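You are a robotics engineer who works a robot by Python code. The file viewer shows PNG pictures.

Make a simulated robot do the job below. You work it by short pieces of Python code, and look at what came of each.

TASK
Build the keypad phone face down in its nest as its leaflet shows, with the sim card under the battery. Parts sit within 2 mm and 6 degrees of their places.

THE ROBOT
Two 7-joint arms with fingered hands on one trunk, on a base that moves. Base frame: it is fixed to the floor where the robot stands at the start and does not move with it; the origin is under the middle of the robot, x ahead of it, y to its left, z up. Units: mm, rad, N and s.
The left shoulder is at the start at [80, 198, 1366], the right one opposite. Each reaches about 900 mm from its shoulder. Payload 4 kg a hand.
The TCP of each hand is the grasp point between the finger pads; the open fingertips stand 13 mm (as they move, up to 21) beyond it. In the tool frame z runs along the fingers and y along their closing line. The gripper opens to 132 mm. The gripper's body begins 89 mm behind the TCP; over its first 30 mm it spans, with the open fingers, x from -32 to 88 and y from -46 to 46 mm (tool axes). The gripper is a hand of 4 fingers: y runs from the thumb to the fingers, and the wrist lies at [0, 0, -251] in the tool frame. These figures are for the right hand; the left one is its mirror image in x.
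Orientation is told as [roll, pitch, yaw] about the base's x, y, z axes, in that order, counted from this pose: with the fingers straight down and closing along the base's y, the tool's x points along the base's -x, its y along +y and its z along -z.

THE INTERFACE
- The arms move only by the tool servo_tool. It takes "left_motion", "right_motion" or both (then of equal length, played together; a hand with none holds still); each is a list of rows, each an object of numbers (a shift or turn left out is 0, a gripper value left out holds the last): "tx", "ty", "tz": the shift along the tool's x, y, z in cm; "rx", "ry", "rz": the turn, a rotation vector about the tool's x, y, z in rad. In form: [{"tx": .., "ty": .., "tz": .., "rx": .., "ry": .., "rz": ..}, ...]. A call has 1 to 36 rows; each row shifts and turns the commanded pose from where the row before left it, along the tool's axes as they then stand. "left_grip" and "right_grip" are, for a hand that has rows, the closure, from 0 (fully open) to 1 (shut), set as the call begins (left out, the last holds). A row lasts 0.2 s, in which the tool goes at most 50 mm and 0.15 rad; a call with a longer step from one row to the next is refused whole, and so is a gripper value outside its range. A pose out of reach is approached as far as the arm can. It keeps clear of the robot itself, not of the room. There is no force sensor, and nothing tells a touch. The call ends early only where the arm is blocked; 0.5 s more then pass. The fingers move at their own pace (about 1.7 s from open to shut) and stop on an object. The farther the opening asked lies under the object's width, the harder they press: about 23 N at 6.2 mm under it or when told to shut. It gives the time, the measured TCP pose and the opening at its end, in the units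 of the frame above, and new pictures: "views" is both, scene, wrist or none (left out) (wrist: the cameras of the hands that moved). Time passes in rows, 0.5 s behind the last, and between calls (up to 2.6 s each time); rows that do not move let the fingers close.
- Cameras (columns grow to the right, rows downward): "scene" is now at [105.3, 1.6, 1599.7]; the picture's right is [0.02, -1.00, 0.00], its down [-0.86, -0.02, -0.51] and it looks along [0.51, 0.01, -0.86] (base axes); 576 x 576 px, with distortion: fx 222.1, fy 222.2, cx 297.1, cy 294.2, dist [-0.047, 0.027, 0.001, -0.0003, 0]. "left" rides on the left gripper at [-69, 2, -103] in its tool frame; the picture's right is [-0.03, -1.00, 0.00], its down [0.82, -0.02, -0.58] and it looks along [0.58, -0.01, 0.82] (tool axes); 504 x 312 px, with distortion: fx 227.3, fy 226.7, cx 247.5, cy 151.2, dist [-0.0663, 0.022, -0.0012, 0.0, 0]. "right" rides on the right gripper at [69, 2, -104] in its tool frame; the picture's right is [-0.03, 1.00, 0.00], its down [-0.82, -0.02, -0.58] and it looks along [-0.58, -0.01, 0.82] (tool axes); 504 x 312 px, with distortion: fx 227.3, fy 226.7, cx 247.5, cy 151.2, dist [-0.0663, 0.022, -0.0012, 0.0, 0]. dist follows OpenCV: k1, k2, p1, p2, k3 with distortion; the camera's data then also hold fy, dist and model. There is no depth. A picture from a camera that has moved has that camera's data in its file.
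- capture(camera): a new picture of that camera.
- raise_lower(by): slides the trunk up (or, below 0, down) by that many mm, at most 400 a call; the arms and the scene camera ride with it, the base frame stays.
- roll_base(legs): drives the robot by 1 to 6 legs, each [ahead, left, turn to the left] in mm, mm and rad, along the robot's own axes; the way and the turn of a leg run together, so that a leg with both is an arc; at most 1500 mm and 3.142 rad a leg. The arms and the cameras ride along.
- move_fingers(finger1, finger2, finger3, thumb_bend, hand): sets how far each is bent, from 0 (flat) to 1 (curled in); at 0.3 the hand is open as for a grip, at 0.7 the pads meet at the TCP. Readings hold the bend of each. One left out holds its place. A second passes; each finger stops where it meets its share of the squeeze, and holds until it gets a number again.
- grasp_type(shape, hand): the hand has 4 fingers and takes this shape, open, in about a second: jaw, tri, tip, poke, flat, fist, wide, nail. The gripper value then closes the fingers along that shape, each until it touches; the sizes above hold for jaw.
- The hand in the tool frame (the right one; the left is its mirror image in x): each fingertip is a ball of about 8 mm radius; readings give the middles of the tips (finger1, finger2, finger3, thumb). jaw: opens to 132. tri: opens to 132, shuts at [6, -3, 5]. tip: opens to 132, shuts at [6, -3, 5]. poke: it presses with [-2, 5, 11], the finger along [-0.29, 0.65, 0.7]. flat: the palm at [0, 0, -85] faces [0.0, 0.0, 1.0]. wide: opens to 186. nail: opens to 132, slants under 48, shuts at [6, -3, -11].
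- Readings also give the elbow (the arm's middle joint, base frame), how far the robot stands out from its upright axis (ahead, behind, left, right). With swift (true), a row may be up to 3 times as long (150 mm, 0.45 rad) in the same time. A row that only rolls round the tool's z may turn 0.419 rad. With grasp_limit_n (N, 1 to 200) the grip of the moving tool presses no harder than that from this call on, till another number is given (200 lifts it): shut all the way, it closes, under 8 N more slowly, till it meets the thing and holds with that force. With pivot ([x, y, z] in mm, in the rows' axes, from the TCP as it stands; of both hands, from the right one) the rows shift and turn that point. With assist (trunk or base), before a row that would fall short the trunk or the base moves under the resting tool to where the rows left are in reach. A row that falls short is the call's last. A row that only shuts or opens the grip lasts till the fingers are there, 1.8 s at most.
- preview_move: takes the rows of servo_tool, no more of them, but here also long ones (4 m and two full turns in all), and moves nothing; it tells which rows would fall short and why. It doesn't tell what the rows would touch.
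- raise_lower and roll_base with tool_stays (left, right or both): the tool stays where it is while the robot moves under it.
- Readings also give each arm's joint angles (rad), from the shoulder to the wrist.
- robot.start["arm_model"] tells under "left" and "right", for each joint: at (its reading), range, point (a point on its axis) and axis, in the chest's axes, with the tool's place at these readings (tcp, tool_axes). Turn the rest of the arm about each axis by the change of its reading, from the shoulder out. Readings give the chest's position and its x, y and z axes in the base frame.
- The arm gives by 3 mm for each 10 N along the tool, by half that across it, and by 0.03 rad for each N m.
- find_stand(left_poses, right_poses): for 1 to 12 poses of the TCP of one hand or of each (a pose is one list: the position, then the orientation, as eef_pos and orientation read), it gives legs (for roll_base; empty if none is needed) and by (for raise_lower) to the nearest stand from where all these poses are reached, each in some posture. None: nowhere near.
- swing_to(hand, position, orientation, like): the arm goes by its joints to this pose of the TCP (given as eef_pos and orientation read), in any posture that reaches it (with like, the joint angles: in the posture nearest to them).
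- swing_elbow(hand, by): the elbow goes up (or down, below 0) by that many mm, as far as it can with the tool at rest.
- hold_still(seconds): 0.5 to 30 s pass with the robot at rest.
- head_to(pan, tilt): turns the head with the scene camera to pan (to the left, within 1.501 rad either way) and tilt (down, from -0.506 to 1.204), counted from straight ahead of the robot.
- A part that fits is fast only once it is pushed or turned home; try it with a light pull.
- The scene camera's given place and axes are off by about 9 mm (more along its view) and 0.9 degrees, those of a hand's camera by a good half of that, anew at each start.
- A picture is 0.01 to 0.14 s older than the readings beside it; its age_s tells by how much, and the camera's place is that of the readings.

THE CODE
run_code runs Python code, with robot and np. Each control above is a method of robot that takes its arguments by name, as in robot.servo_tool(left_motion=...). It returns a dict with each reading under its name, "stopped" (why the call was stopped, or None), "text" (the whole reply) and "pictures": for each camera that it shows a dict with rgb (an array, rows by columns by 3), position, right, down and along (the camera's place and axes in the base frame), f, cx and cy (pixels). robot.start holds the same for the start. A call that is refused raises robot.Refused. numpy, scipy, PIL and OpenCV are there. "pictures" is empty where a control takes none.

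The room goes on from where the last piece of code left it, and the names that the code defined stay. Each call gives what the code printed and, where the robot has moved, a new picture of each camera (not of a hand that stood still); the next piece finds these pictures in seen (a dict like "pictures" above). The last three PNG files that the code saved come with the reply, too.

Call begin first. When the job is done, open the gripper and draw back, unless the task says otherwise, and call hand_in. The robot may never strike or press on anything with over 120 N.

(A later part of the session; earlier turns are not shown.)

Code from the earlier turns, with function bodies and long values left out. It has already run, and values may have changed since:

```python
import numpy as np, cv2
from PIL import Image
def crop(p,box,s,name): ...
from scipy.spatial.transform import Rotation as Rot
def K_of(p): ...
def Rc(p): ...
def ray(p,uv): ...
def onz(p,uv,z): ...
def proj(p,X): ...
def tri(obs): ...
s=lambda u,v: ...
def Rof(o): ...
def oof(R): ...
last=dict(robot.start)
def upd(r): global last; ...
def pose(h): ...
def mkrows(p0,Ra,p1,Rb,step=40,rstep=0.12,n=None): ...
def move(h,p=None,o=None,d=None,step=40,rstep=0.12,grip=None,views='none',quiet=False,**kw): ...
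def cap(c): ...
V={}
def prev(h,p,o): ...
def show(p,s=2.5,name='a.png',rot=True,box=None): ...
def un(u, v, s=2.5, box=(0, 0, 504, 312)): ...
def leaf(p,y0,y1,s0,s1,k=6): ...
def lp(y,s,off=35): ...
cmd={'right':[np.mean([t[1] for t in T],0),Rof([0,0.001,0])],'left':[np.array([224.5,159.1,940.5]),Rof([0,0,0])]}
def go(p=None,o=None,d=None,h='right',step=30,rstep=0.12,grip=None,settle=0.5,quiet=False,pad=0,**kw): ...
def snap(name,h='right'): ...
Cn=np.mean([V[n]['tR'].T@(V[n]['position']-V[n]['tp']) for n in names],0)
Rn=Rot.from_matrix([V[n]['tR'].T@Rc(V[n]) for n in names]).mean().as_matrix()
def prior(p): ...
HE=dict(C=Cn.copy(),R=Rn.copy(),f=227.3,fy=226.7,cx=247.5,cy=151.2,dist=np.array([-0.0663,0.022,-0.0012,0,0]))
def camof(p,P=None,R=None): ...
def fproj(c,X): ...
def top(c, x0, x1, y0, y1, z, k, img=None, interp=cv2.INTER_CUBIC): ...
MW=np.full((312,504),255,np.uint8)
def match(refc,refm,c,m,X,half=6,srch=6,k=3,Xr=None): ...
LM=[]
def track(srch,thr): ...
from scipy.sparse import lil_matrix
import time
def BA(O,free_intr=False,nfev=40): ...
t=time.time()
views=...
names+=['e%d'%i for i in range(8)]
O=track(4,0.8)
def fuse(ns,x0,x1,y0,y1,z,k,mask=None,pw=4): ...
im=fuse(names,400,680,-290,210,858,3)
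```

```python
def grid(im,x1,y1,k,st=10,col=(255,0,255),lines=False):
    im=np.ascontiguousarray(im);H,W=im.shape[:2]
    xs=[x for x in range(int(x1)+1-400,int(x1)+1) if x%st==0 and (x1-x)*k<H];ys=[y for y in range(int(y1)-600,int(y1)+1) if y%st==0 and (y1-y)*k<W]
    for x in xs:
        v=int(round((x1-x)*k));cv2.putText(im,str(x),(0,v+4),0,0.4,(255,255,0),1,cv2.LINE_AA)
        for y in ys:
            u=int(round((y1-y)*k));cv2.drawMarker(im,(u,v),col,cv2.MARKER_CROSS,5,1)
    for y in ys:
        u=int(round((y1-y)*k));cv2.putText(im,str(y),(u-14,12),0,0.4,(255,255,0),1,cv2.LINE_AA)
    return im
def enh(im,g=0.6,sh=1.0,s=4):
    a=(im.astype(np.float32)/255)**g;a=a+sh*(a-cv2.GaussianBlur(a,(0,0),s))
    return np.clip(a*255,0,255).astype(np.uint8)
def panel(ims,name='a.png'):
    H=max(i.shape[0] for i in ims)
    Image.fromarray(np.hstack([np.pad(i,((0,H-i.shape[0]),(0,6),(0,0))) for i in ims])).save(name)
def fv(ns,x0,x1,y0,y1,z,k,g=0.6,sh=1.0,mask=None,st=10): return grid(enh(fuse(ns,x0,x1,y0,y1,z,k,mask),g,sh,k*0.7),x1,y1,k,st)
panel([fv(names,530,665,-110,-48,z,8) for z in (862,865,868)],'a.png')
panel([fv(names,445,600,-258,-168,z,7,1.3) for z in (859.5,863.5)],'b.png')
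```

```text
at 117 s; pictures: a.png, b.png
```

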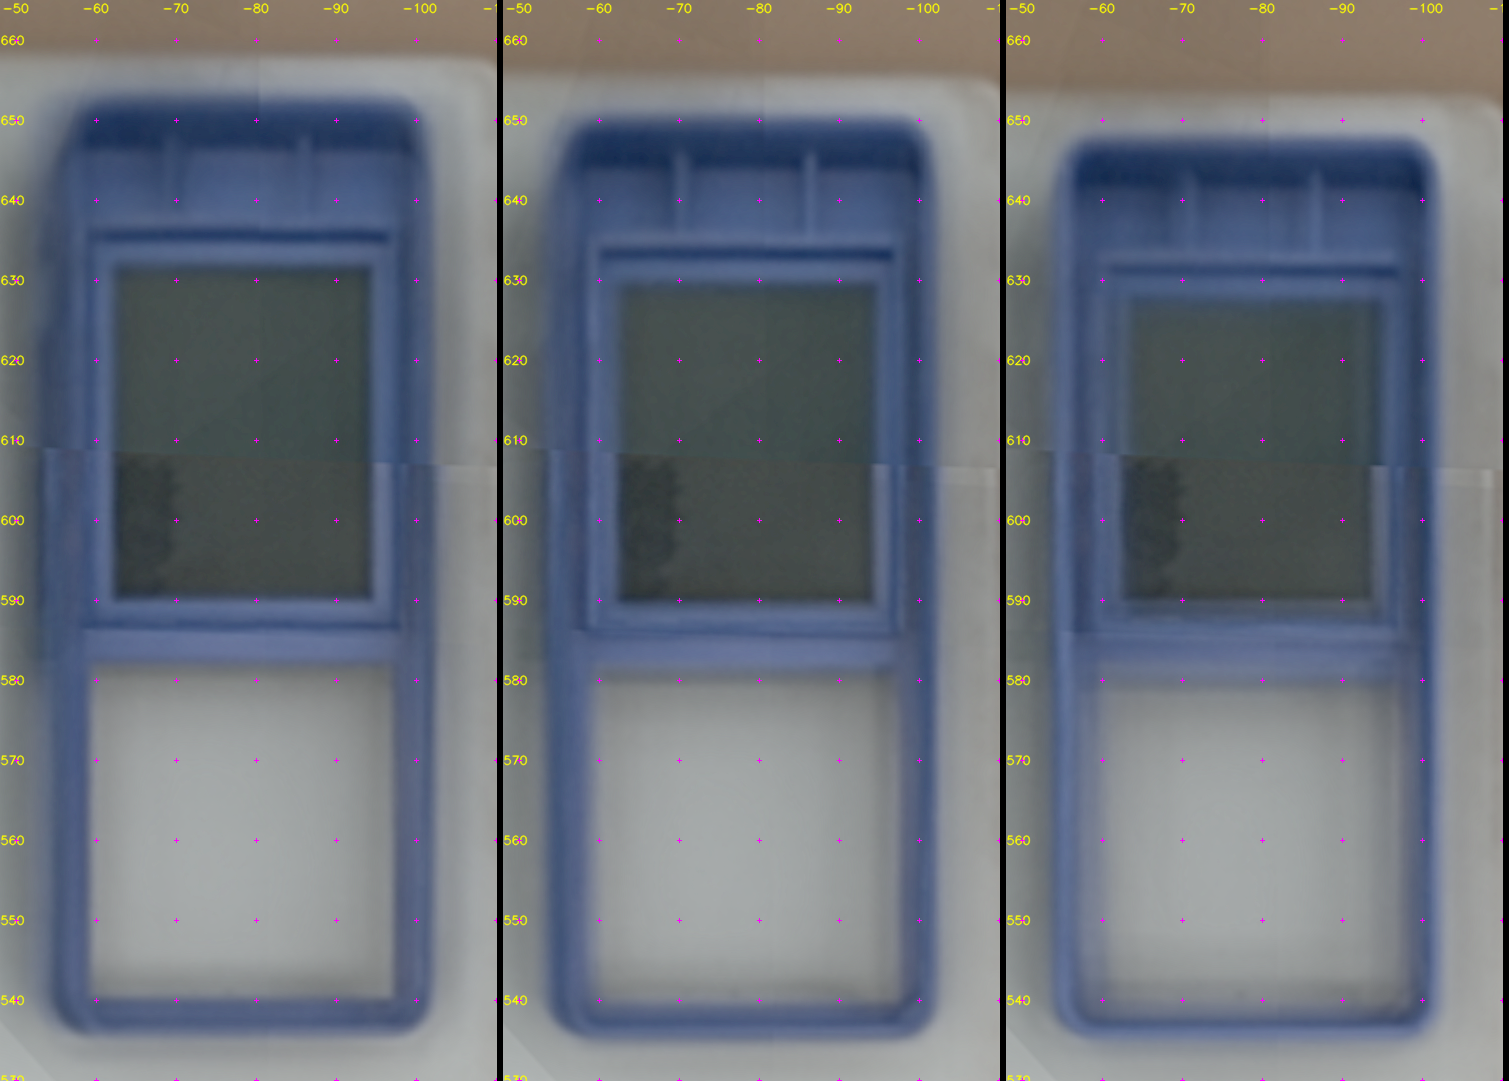

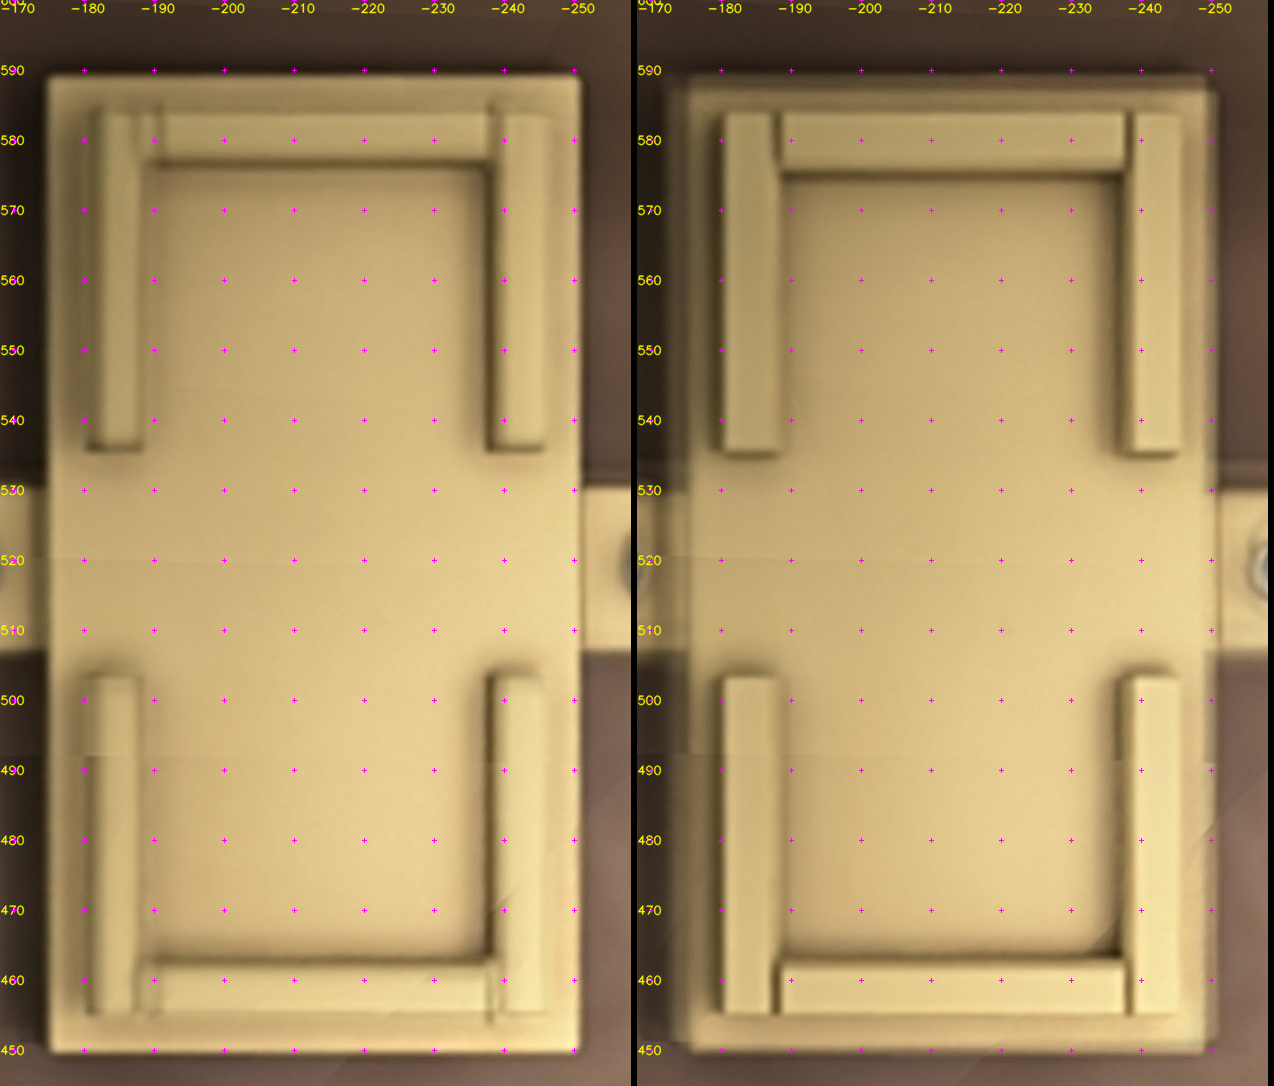

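```python
panel([fv(names,528,660,-42,22,862.4,8),fv(names,528,660,38,102,869.5,8,0.5),fv(names,520,652,110,175,865.1,8)],'a.png')
panel([fv(names,440,510,-106,-58,864.2,9,1),fv(names,437,507,-42,14,864,9,1.5),fv(names,435,505,120,168,867.6,9,1)],'b.png')
panel([fv(names,432,525,30,70,856,11,0.8),fv(names,432,525,30,70,860.5,11,0.8),fv(names,445,505,75,120,855.2,11,0.8)],'c.png')
```

```text
at 117 s; pictures: a.png, b.png, c.png
```

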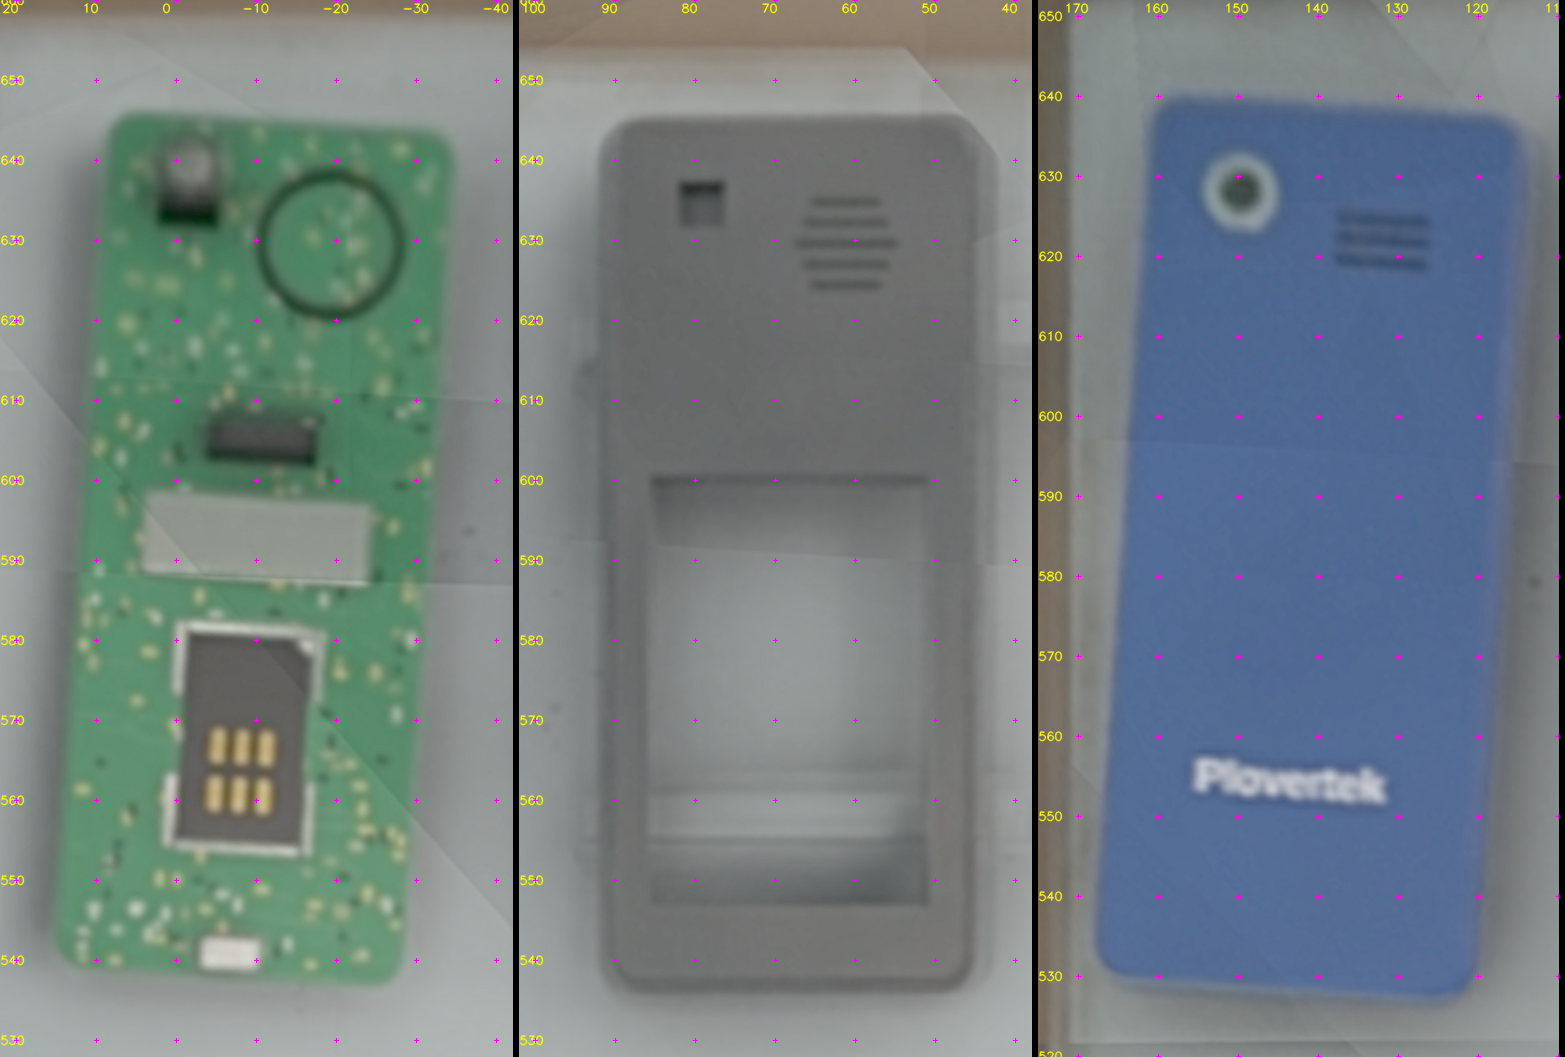

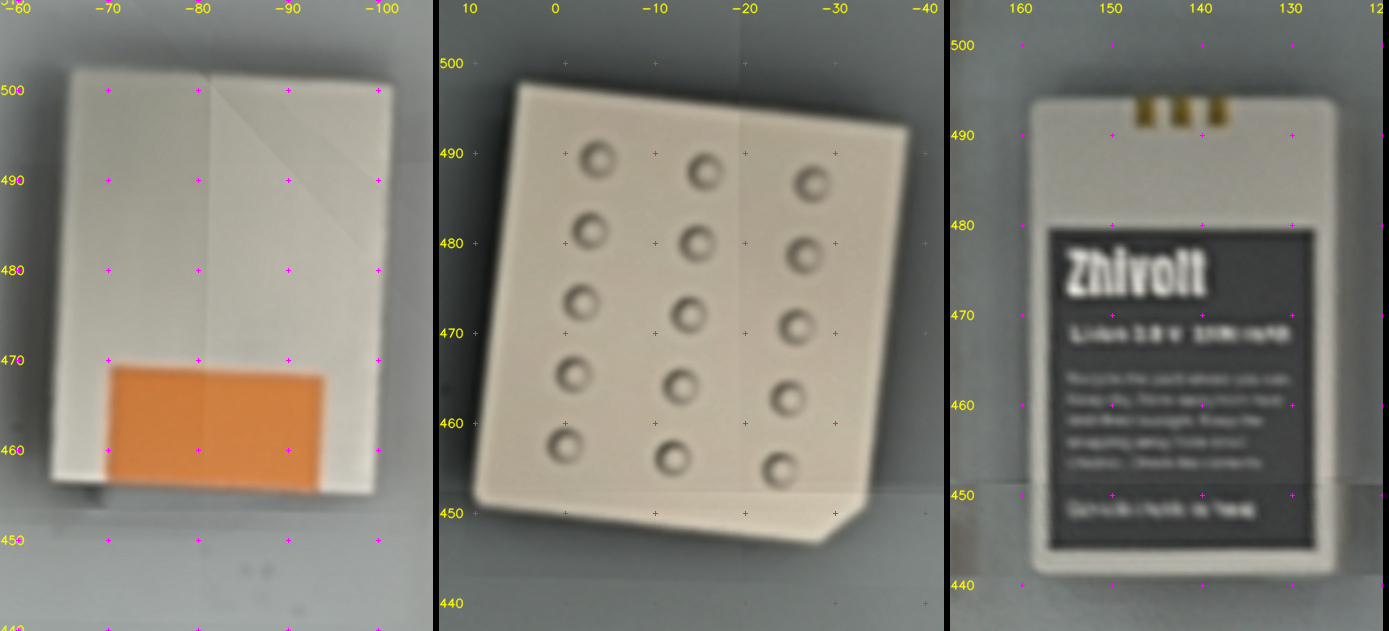

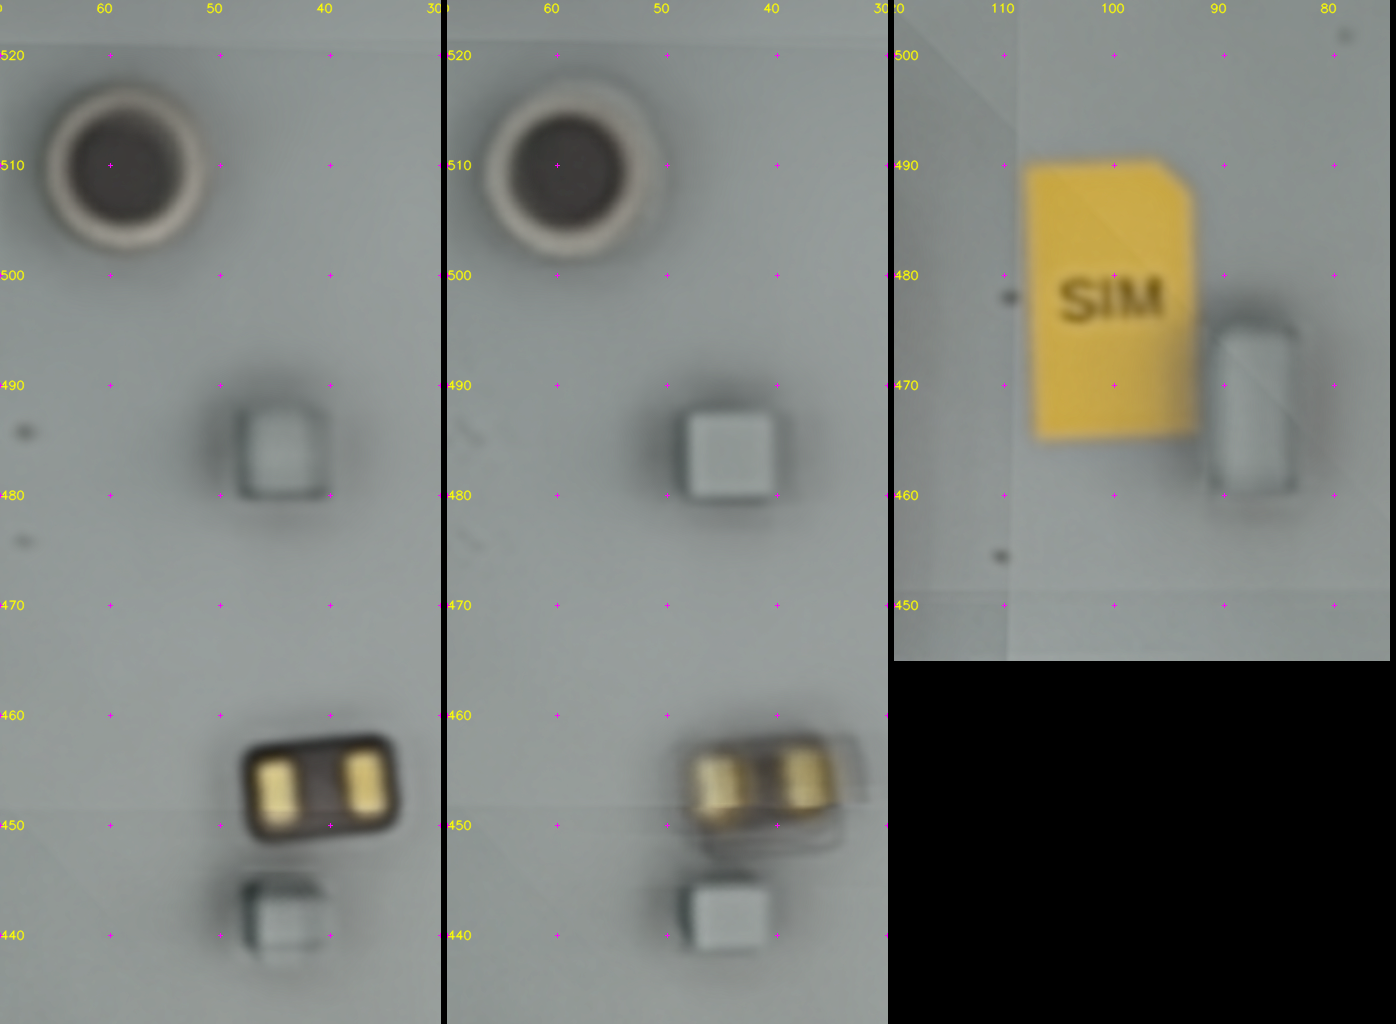

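```python
FT={}
for sh in ('tip','nail'):
    r=upd(robot.grasp_type(shape=sh,hand='right'));ims=[]
    for g in (0.3,0.5,0.6,0.65,0.7,0.75,0.8,0.85,0.9,0.95,1.0):
        r=go(grip=g,quiet=True);FT[sh,g]=(r['right_width'],np.array(r['right_fingertips']))
        print(sh,g,r['right_width'],r['right_fingertips'],r['right_bend'])
        if g in(0.6,0.7,0.85,1.0): ims.append(cv2.resize(snap('f%s%g'%(sh,g))['rgb'][::-1,::-1],None,fx=1.5,fy=1.5,interpolation=cv2.INTER_CUBIC))
    Image.fromarray(np.vstack([np.hstack(ims[:2]),np.hstack(ims[2:])])).save(sh+'.png')
```

```text
tip 0.3 91.4 [[18.2, 53.4, 4.9], [-18.8, 54.6, 4.4], [-17.6, -53.5, 5.0], [18.7, -54.3, 5.4]] [0.42, 0.42, 0.42, 0.43]
tip 0.5 65.9 [[18.0, 40.4, 4.5], [-18.5, 41.5, 4.7], [-17.7, -40.4, 5.3], [18.0, -41.1, 5.0]] [0.5, 0.5, 0.5, 0.5]
tip 0.6 52.3 [[17.9, 33.9, 5.4], [-17.5, 34.6, 4.7], [-18.1, -34.2, 5.2], [17.8, -34.2, 4.7]] [0.54, 0.54, 0.54, 0.54]
tip 0.65 45.9 [[18.2, 30.5, 5.9], [-17.7, 30.7, 5.4], [-18.1, -30.7, 5.1], [18.2, -30.3, 4.5]] [0.56, 0.56, 0.56, 0.56]
tip 0.7 38.8 [[18.2, 26.4, 5.6], [-18.5, 27.2, 4.9], [-17.9, -27.1, 5.3], [17.8, -27.3, 5.3]] [0.58, 0.58, 0.58, 0.58]
tip 0.75 33.0 [[18.0, 23.6, 5.2], [-17.8, 23.6, 4.0], [-18.2, -24.2, 4.5], [18.0, -24.2, 4.9]] [0.61, 0.61, 0.6, 0.6]
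tip 0.8 27.7 [[18.6, 20.9, 4.2], [-18.4, 21.3, 5.3], [-18.0, -20.5, 4.3], [17.7, -20.8, 5.3]] [0.62, 0.62, 0.62, 0.62]
tip 0.85 20.2 [[18.1, 18.3, 5.0], [-17.6, 17.9, 5.2], [-18.0, -18.3, 4.9], [17.7, -18.4, 5.0]] [0.64, 0.64, 0.64, 0.64]
tip 0.9 13.7 [[18.1, 14.2, 4.5], [-18.0, 13.8, 5.3], [-18.1, -14.9, 5.8], [18.0, -15.3, 5.5]] [0.66, 0.66, 0.66, 0.66]
tip 0.95 6.4 [[17.6, 11.0, 5.0], [-18.1, 11.9, 5.3], [-18.0, -11.0, 5.4], [18.5, -11.1, 5.4]] [0.68, 0.68, 0.68, 0.68]
tip 1.0 0.0 [[18.3, 6.7, 5.9], [-18.2, 4.9, 3.5], [-18.4, -4.9, 3.7], [18.6, -4.2, 5.5]] [0.71, 0.72, 0.72, 0.7]
nail 0.3 92.0 [[17.8, 54.4, 5.4], [-18.5, 53.6, 4.8], [-18.7, -54.5, 4.5], [18.7, -53.9, 6.2]] [0.42, 0.42, 0.42, 0.42]
nail 0.5 66.3 [[18.1, 41.1, 0.4], [-18.4, 40.4, 2.3], [-18.1, -40.6, 1.3], [17.6, -41.1, 1.0]] [0.51, 0.51, 0.51, 0.44]
nail 0.6 52.4 [[17.8, 34.2, -7.2], [-18.4, 34.8, -7.5], [-18.1, -33.4, -8.5], [18.3, -34.1, -8.4]] [0.57, 0.57, 0.57, 0.4]
nail 0.65 44.2 [[17.6, 30.9, -10.9], [-18.4, 30.9, -10.4], [-18.5, -31.1, -10.3], [18.6, -31.1, -10.5]] [0.6, 0.6, 0.6, 0.42]
nail 0.7 38.0 [[18.4, 27.9, -11.1], [-17.9, 27.4, -11.4], [-17.6, -26.6, -10.8], [18.1, -28.3, -10.1]] [0.62, 0.62, 0.62, 0.46]
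nail 0.75 31.8 [[18.3, 23.8, -10.9], [-18.2, 24.4, -11.9], [-17.7, -23.6, -10.9], [17.7, -24.6, -10.7]] [0.65, 0.65, 0.65, 0.49]
nail 0.8 26.1 [[18.6, 21.5, -10.8], [-18.2, 20.7, -10.9], [-17.9, -20.6, -10.7], [17.3, -20.9, -10.1]] [0.67, 0.67, 0.67, 0.52]
nail 0.85 18.4 [[17.8, 16.3, -11.2], [-18.4, 18.6, -10.3], [-18.5, -18.3, -10.7], [18.7, -18.1, -11.1]] [0.7, 0.7, 0.7, 0.54]
nail 0.9 12.2 [[18.5, 15.5, -10.6], [-17.7, 15.1, -11.3], [-17.9, -13.8, -10.8], [18.8, -13.9, -9.8]] [0.71, 0.71, 0.72, 0.56]
nail 0.95 5.6 [[17.7, 11.4, -11.5], [-18.1, 10.5, -11.1], [-17.7, -11.2, -10.8], [17.4, -11.1, -12.0]] [0.73, 0.73, 0.73, 0.59]
nail 1.0 0.1 [[18.0, 5.3, -12.2], [-18.9, 4.8, -11.8], [-17.9, -4.5, -11.9], [17.5, -5.2, -11.4]] [0.76, 0.76, 0.76, 0.86]
at 152 s; pictures: scene, right, tip.png, nail.png
```

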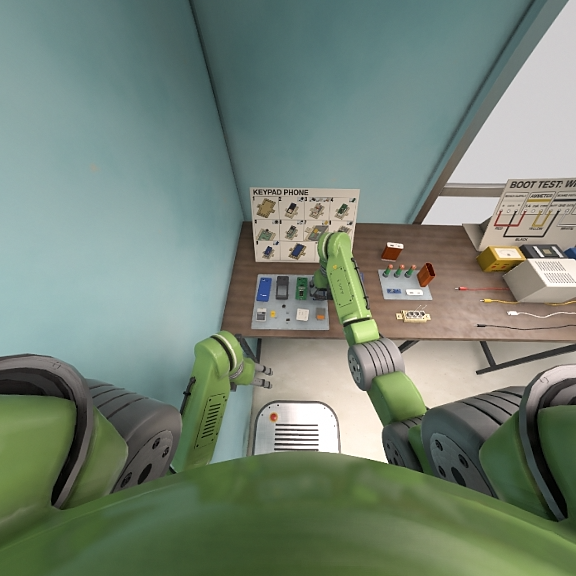

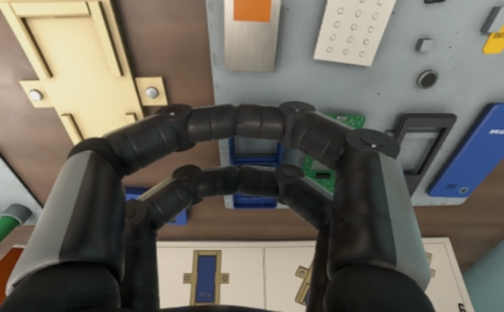

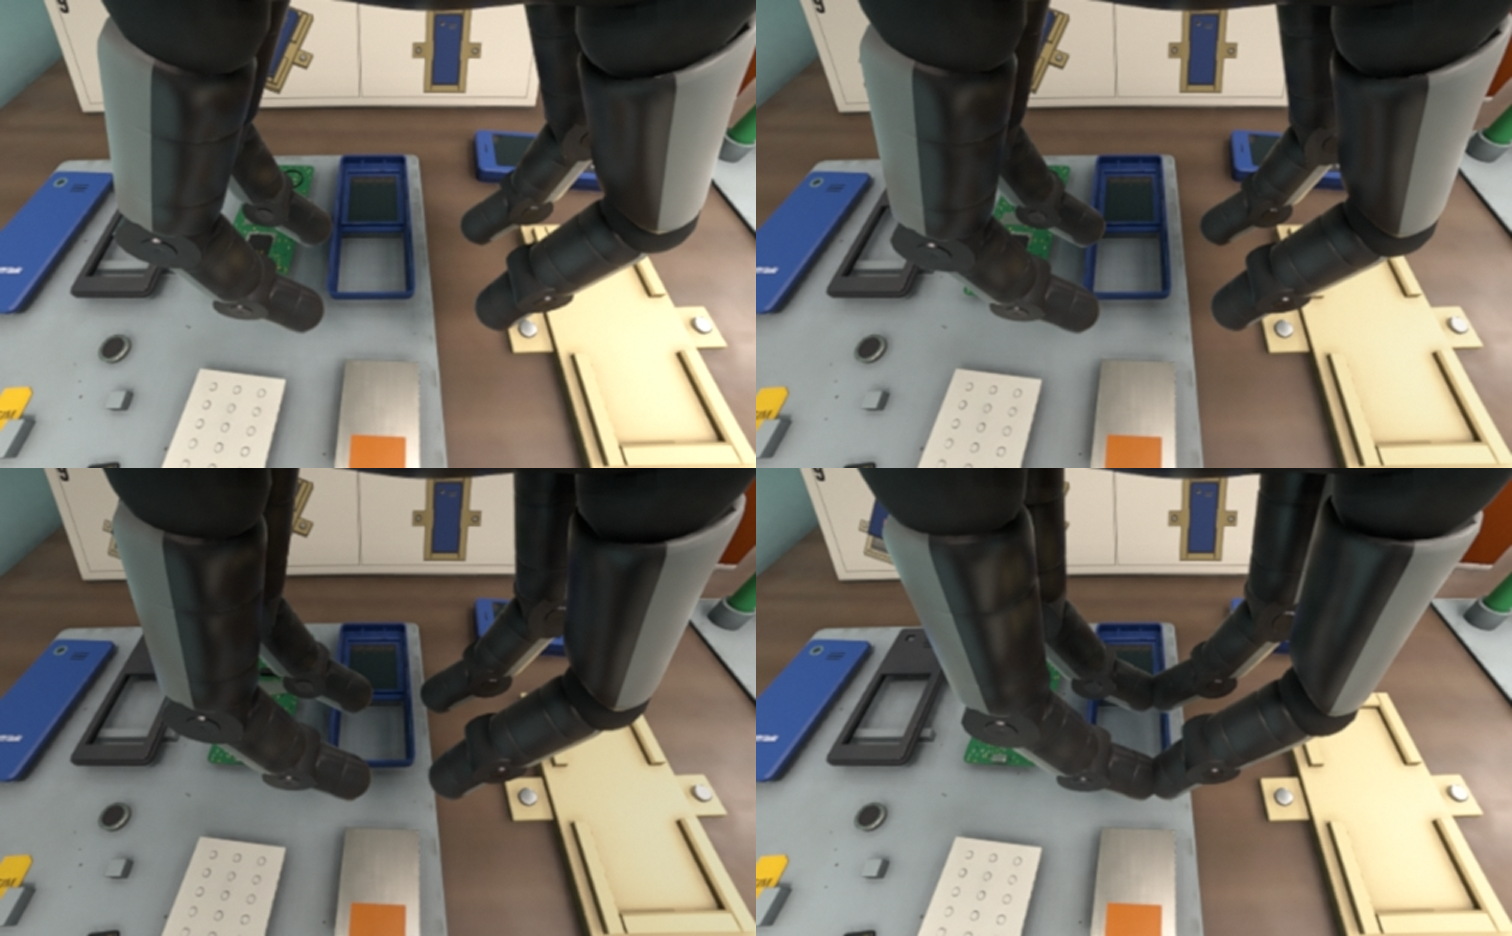

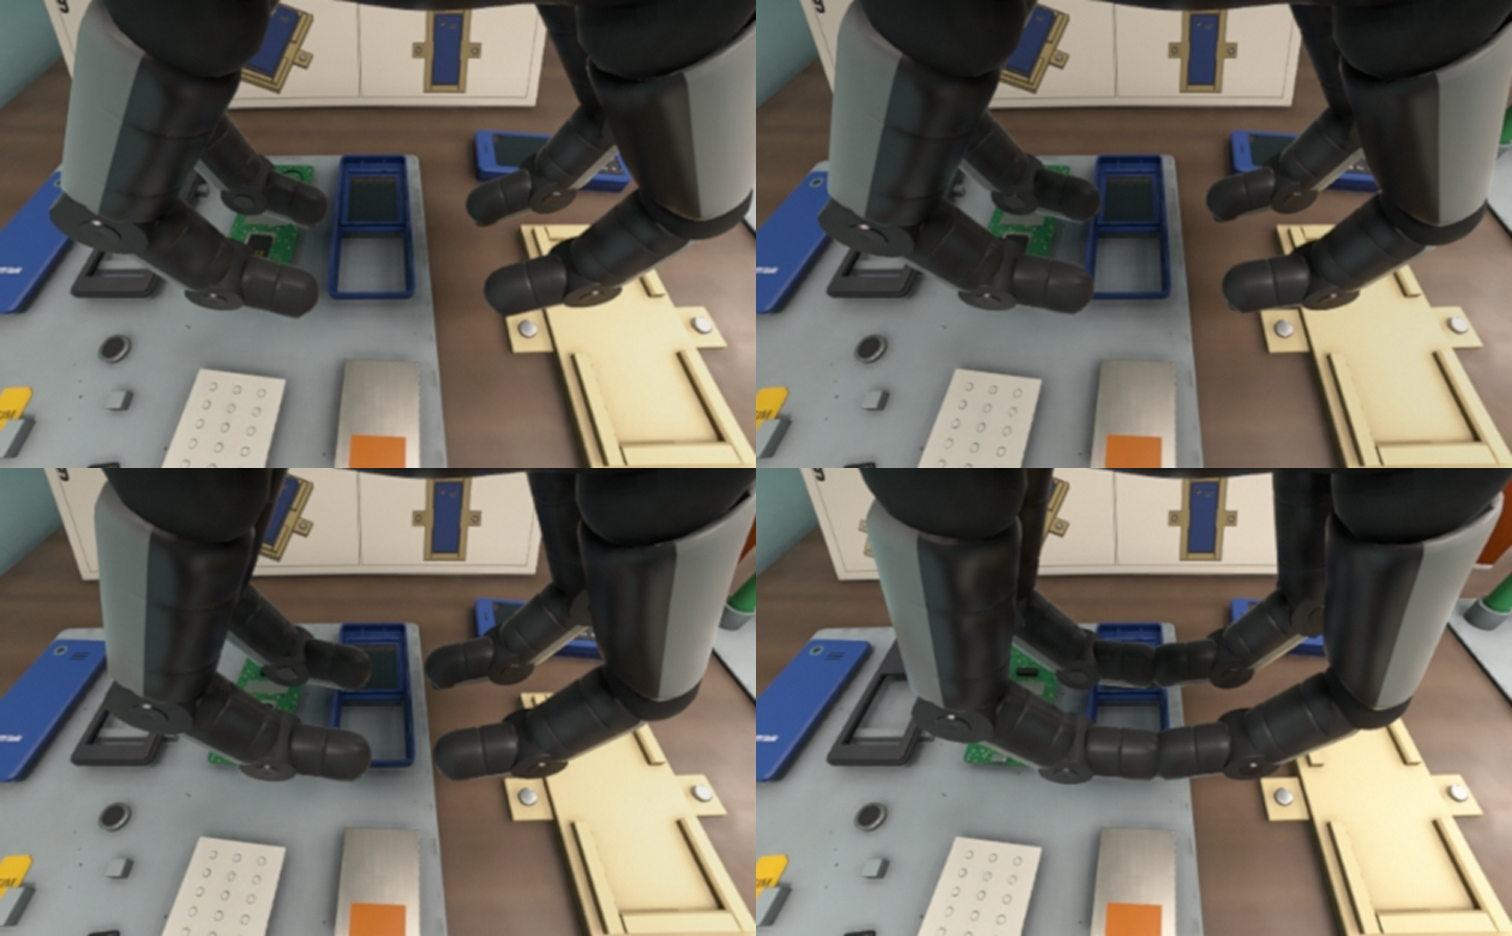

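```python
# wall distance from two views
c1=camof(V['d7']);print('table left edge',onz(c1,un(440,70),851.5),onz(c1,un(900,73),851.5))
go([500,-170,1000],[0,0,np.pi/2],grip=0.8)
prev('left',[330,120,1000],[0,0.3,0.8])
prev('left',[500,-110,1030],[0,1.2,np.pi/2])
print(robot.find_stand(left_poses=[[500,-110,1030,0,1.2,np.pi/2]])['text'])
```

```text
table left edge [391.5  288.14 851.5 ] [634.57 288.27 851.5 ]
r cmd [ 500. -170. 1000.] err [ 0.5  0.2 -2.2] mrad [-3.  2.  6.] w 25.1
left hand would fall short: row 5 (row 5: joint 3, 6 at its end (1 is at the shoulder); short by 20.0 mm and 0.14 rad; the last pose is in reach with the trunk moved by 50.0 mm; with assist the robot looks for a place from which the rows are in reach)
left fingertips at the last pose, as now bent (base frame): [[288.0, 183.0, 989.0], [264.0, 159.0, 1000.0], [370.0, 55.0, 1000.0], [394.0, 80.0, 990.0]]
left hand would fall short: row 7, 8, 9, 10 (row 7: joint 5 at its end (1 is at the shoulder); short by 15.0 mm and 0.07 rad; another posture of the arm reaches the last pose; with assist the robot looks for a place from which the rows are in reach)
left fingertips at the last pose, as now bent (base frame): [[426.0, -108.0, 1012.0], [426.0, -121.0, 1045.0], [574.0, -121.0, 1046.0], [574.0, -108.0, 1012.0]]
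legs: []
by: 0.0
at 156 s; pictures: scene, right
```

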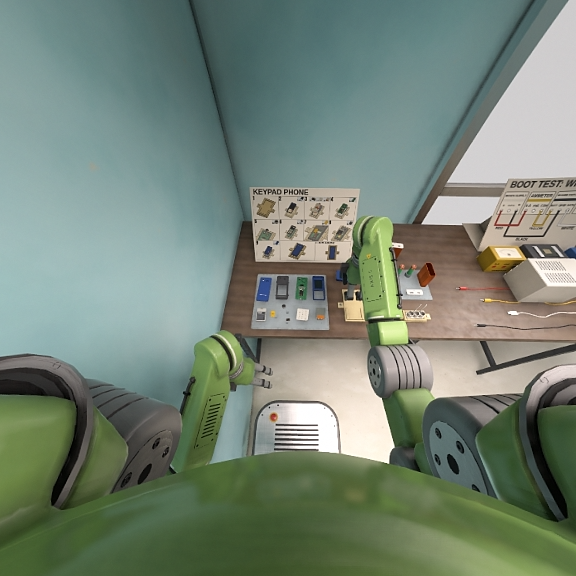

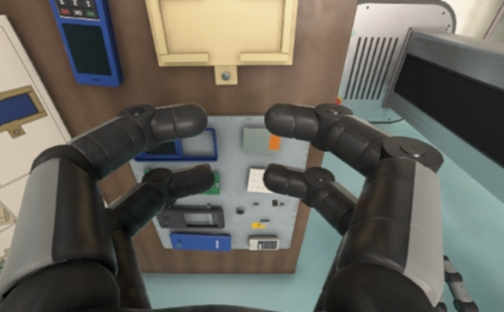

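```python
def prevpath(h,wps):
    p0,Ra=cmd[h];rows=[]
    for p,o in wps:
        Rb=o if np.ndim(o)==2 else Rof(o);rows+=mkrows(p0,Ra,np.array(p,float),Rb,60,0.25);p0,Ra=np.array(p,float),Rb
    print(len(rows),robot.preview_move(**{h+'_motion':rows})['text'])
prevpath('left',[([300,130,960],[0,0,1.2]),([340,100,970],[0,0.2,2.44]),([440,-20,1000],[0,0.8,2.44]),([490,-130,1030],[0,1.2,2.44])])
prevpath('right',[([528,-162,1000],[0,0,2.44])])
```

```text
17 left hand would fall short: row 15, 16, 17 (row 15: joint 3, 4, 5 at its end (1 is at the shoulder); short by 9.0 mm and 0.035 rad; another posture of the arm reaches the last pose; with assist the robot looks for a place from which the rows are in reach)
left fingertips at the last pose, as now bent (base frame): [[440.0, -184.0, 1012.0], [450.0, -193.0, 1045.0], [545.0, -80.0, 1045.0], [535.0, -71.0, 1011.0]]
4 every row is in reach
right fingertips at the last pose, as now bent (base frame): [[529.0, -190.0, 1008.0], [502.0, -167.0, 1009.0], [529.0, -135.0, 1009.0], [556.0, -158.0, 1008.0]]
at 156 s; pictures: scene
```

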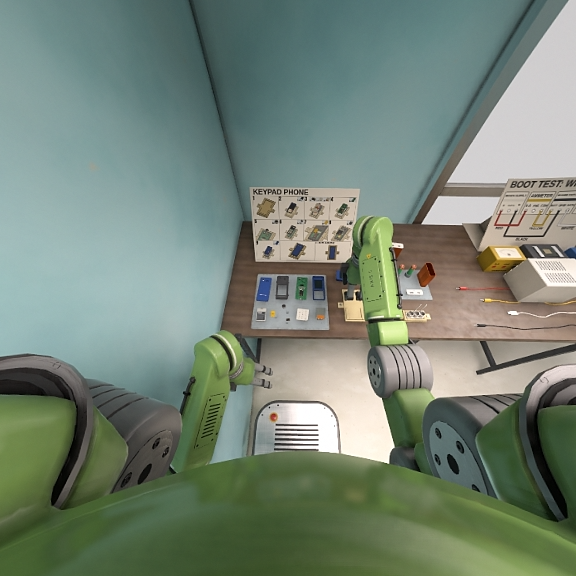

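```python
prevpath('left',[([300,130,960],[0,0,1.2]),([340,100,970],[0,0.2,2.44]),([430,10,990],[0,0.6,2.44]),([480,-50,1000],[0,0.8,2.44])])
go([560,-170,1005],[0,0,2.44])
for p,o in [([300,130,960],[0,0,1.2]),([340,100,970],[0,0.2,2.44]),([430,10,990],[0,0.6,2.44])]:
    r=go(p,o,h='left');print(r['left_elbow'],r['stands out'])
upd(robot.grasp_type(shape='wide',hand='left'))
r=go([480,-50,1000],[0,0.8,2.44],h='left');print(r['left_elbow'],r['stands out'])
go([526,-89,1010])
show(snap('L0','left'),name='a.png')
```

```text
16 every row is in reach
left fingertips at the last pose, as now bent (base frame): [[424.0, -100.0, 984.0], [443.0, -117.0, 1009.0], [539.0, -4.0, 1009.0], [520.0, 13.0, 984.0]]
r cmd [ 560. -170. 1005.] err [ 2.1  0.1 -4.7] mrad [1. 2. 6.] w 25.1
l cmd [300. 130. 960.] err [-0.9  1.1  0.9] mrad [4. 0. 3.] w 131.9
[25.5, 213.5, 1105.3] [640.0, 275.0, 301.0, 275.0]
l cmd [340. 100. 970.] err [-0.7 -0.2  0.2] mrad [-2. -1. -1.] w 131.9
[48.5, 205.2, 1053.6] [640.0, 275.0, 282.0, 275.0]
l cmd [430.  10. 990.] err [-0.1 -0.8  0.1] mrad [ 1. -2.  7.] w 131.9
[66.7, 201.1, 1046.7] [640.0, 275.0, 286.0, 275.0]
l cmd [ 480.  -50. 1000.] err [-1.3  0.   1. ] mrad [ 1. -0.  2.] w 184.8
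[91.1, 190.6, 1041.5] [640.0, 275.0, 289.0, 275.0]
r cmd [ 526.  -89. 1010.] err [ 1.8 -0.2 -3.9] mrad [2. 4. 5.] w 25.1
at 171 s; pictures: scene, right, left, a.png
```

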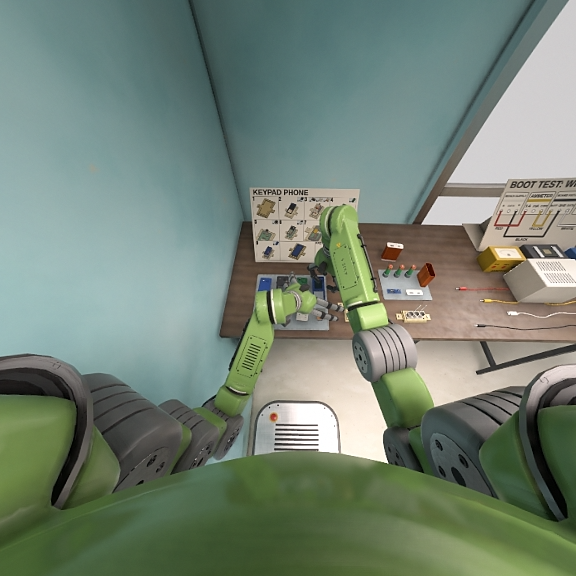

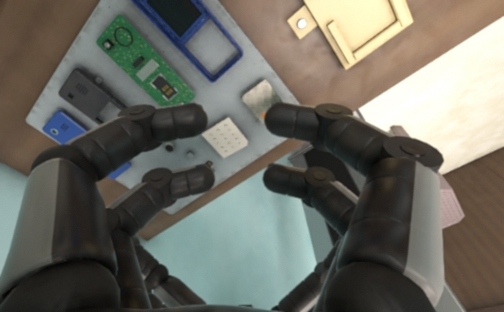

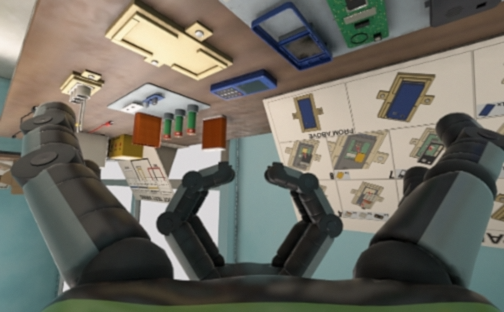

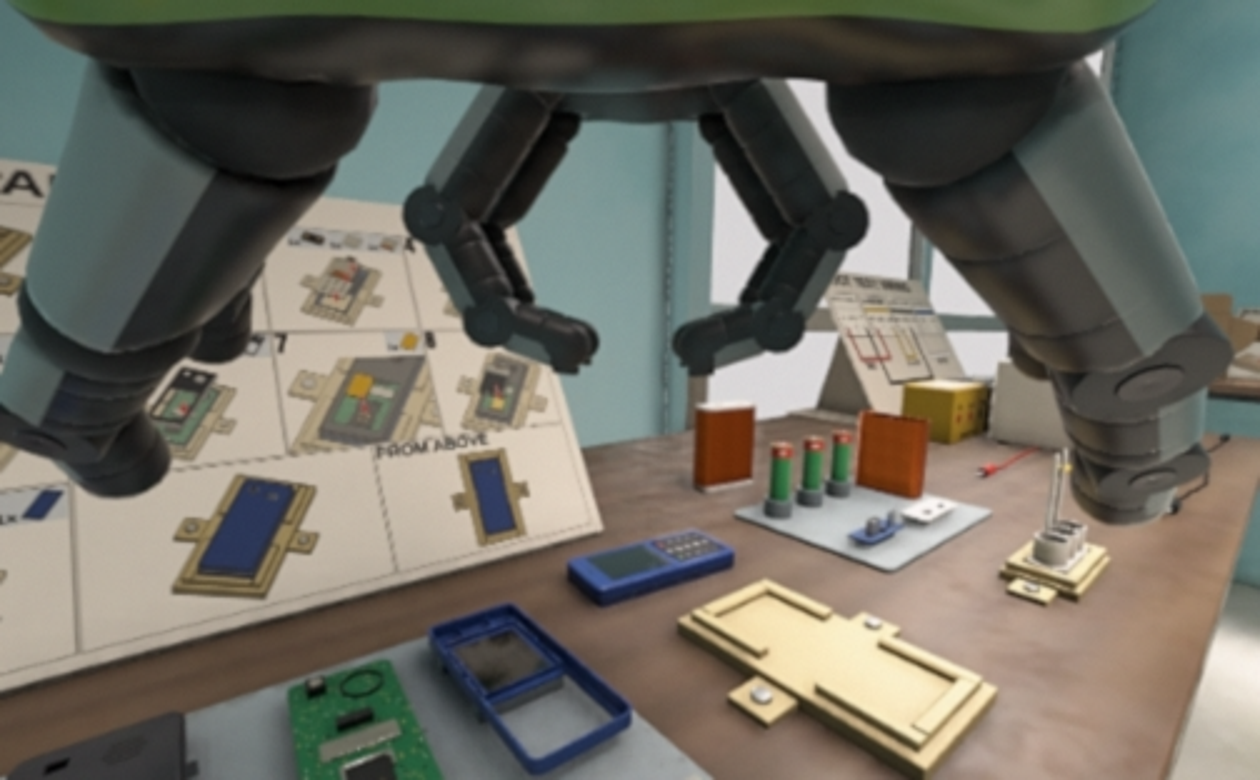

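```python
go([511,-76,1015])
def side(pL,xt=-18,k=9,y0=-70,y1=70,z0=-45,z1=22):
    tp,tR=pose('right')
    ys=np.arange(y0,y1,1/k);zs=np.arange(z0,z1,1/k);Y,Z=np.meshgrid(ys,zs)
    X=tp+np.stack([np.full_like(Y,xt),Y,Z],-1)@tR.T
    uv=fproj(pL,X).astype(np.float32);im=cv2.remap(pL['rgb'],uv[...,0],uv[...,1],cv2.INTER_CUBIC)
    im=enh(im,0.55,0.8,6)
    for y in range(y0,y1,10):
        cv2.putText(im,str(y),(int((y-y0)*k),12),0,.4,(255,255,0),1)
        for z in range(-40,z1,10): cv2.drawMarker(im,(int((y-y0)*k),int((z-z0)*k)),(255,0,255),cv2.MARKER_CROSS,5,1)
    for z in range(-40,z1,10): cv2.putText(im,str(z),(0,int((z-z0)*k)),0,.4,(255,255,0),1)
    for t in last['right_fingertips'][1:3]: cv2.circle(im,(int((t[1]-y0)*k),int((t[2]-z0)*k)),8*k,(0,255,0),1)
    return im
ims=[]
for g in (0.65,0.87):
    go(grip=g,quiet=True);ims.append(side(snap('Ln%g'%g,'left')))
Image.fromarray(np.vstack(ims)).save('a.png')
upd(robot.grasp_type(shape='tip',hand='right'));ims=[]
for g in (0.65,0.87):
    go(grip=g,quiet=True);ims.append(side(snap('Lt%g'%g,'left')))
Image.fromarray(np.vstack(ims)).save('b.png')
```

```text
r cmd [ 511.  -76. 1015.] err [ 0.2 -0.9 -2.5] mrad [2. 4. 5.] w 25.1
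at 181 s; pictures: scene, right, a.png, b.png
```

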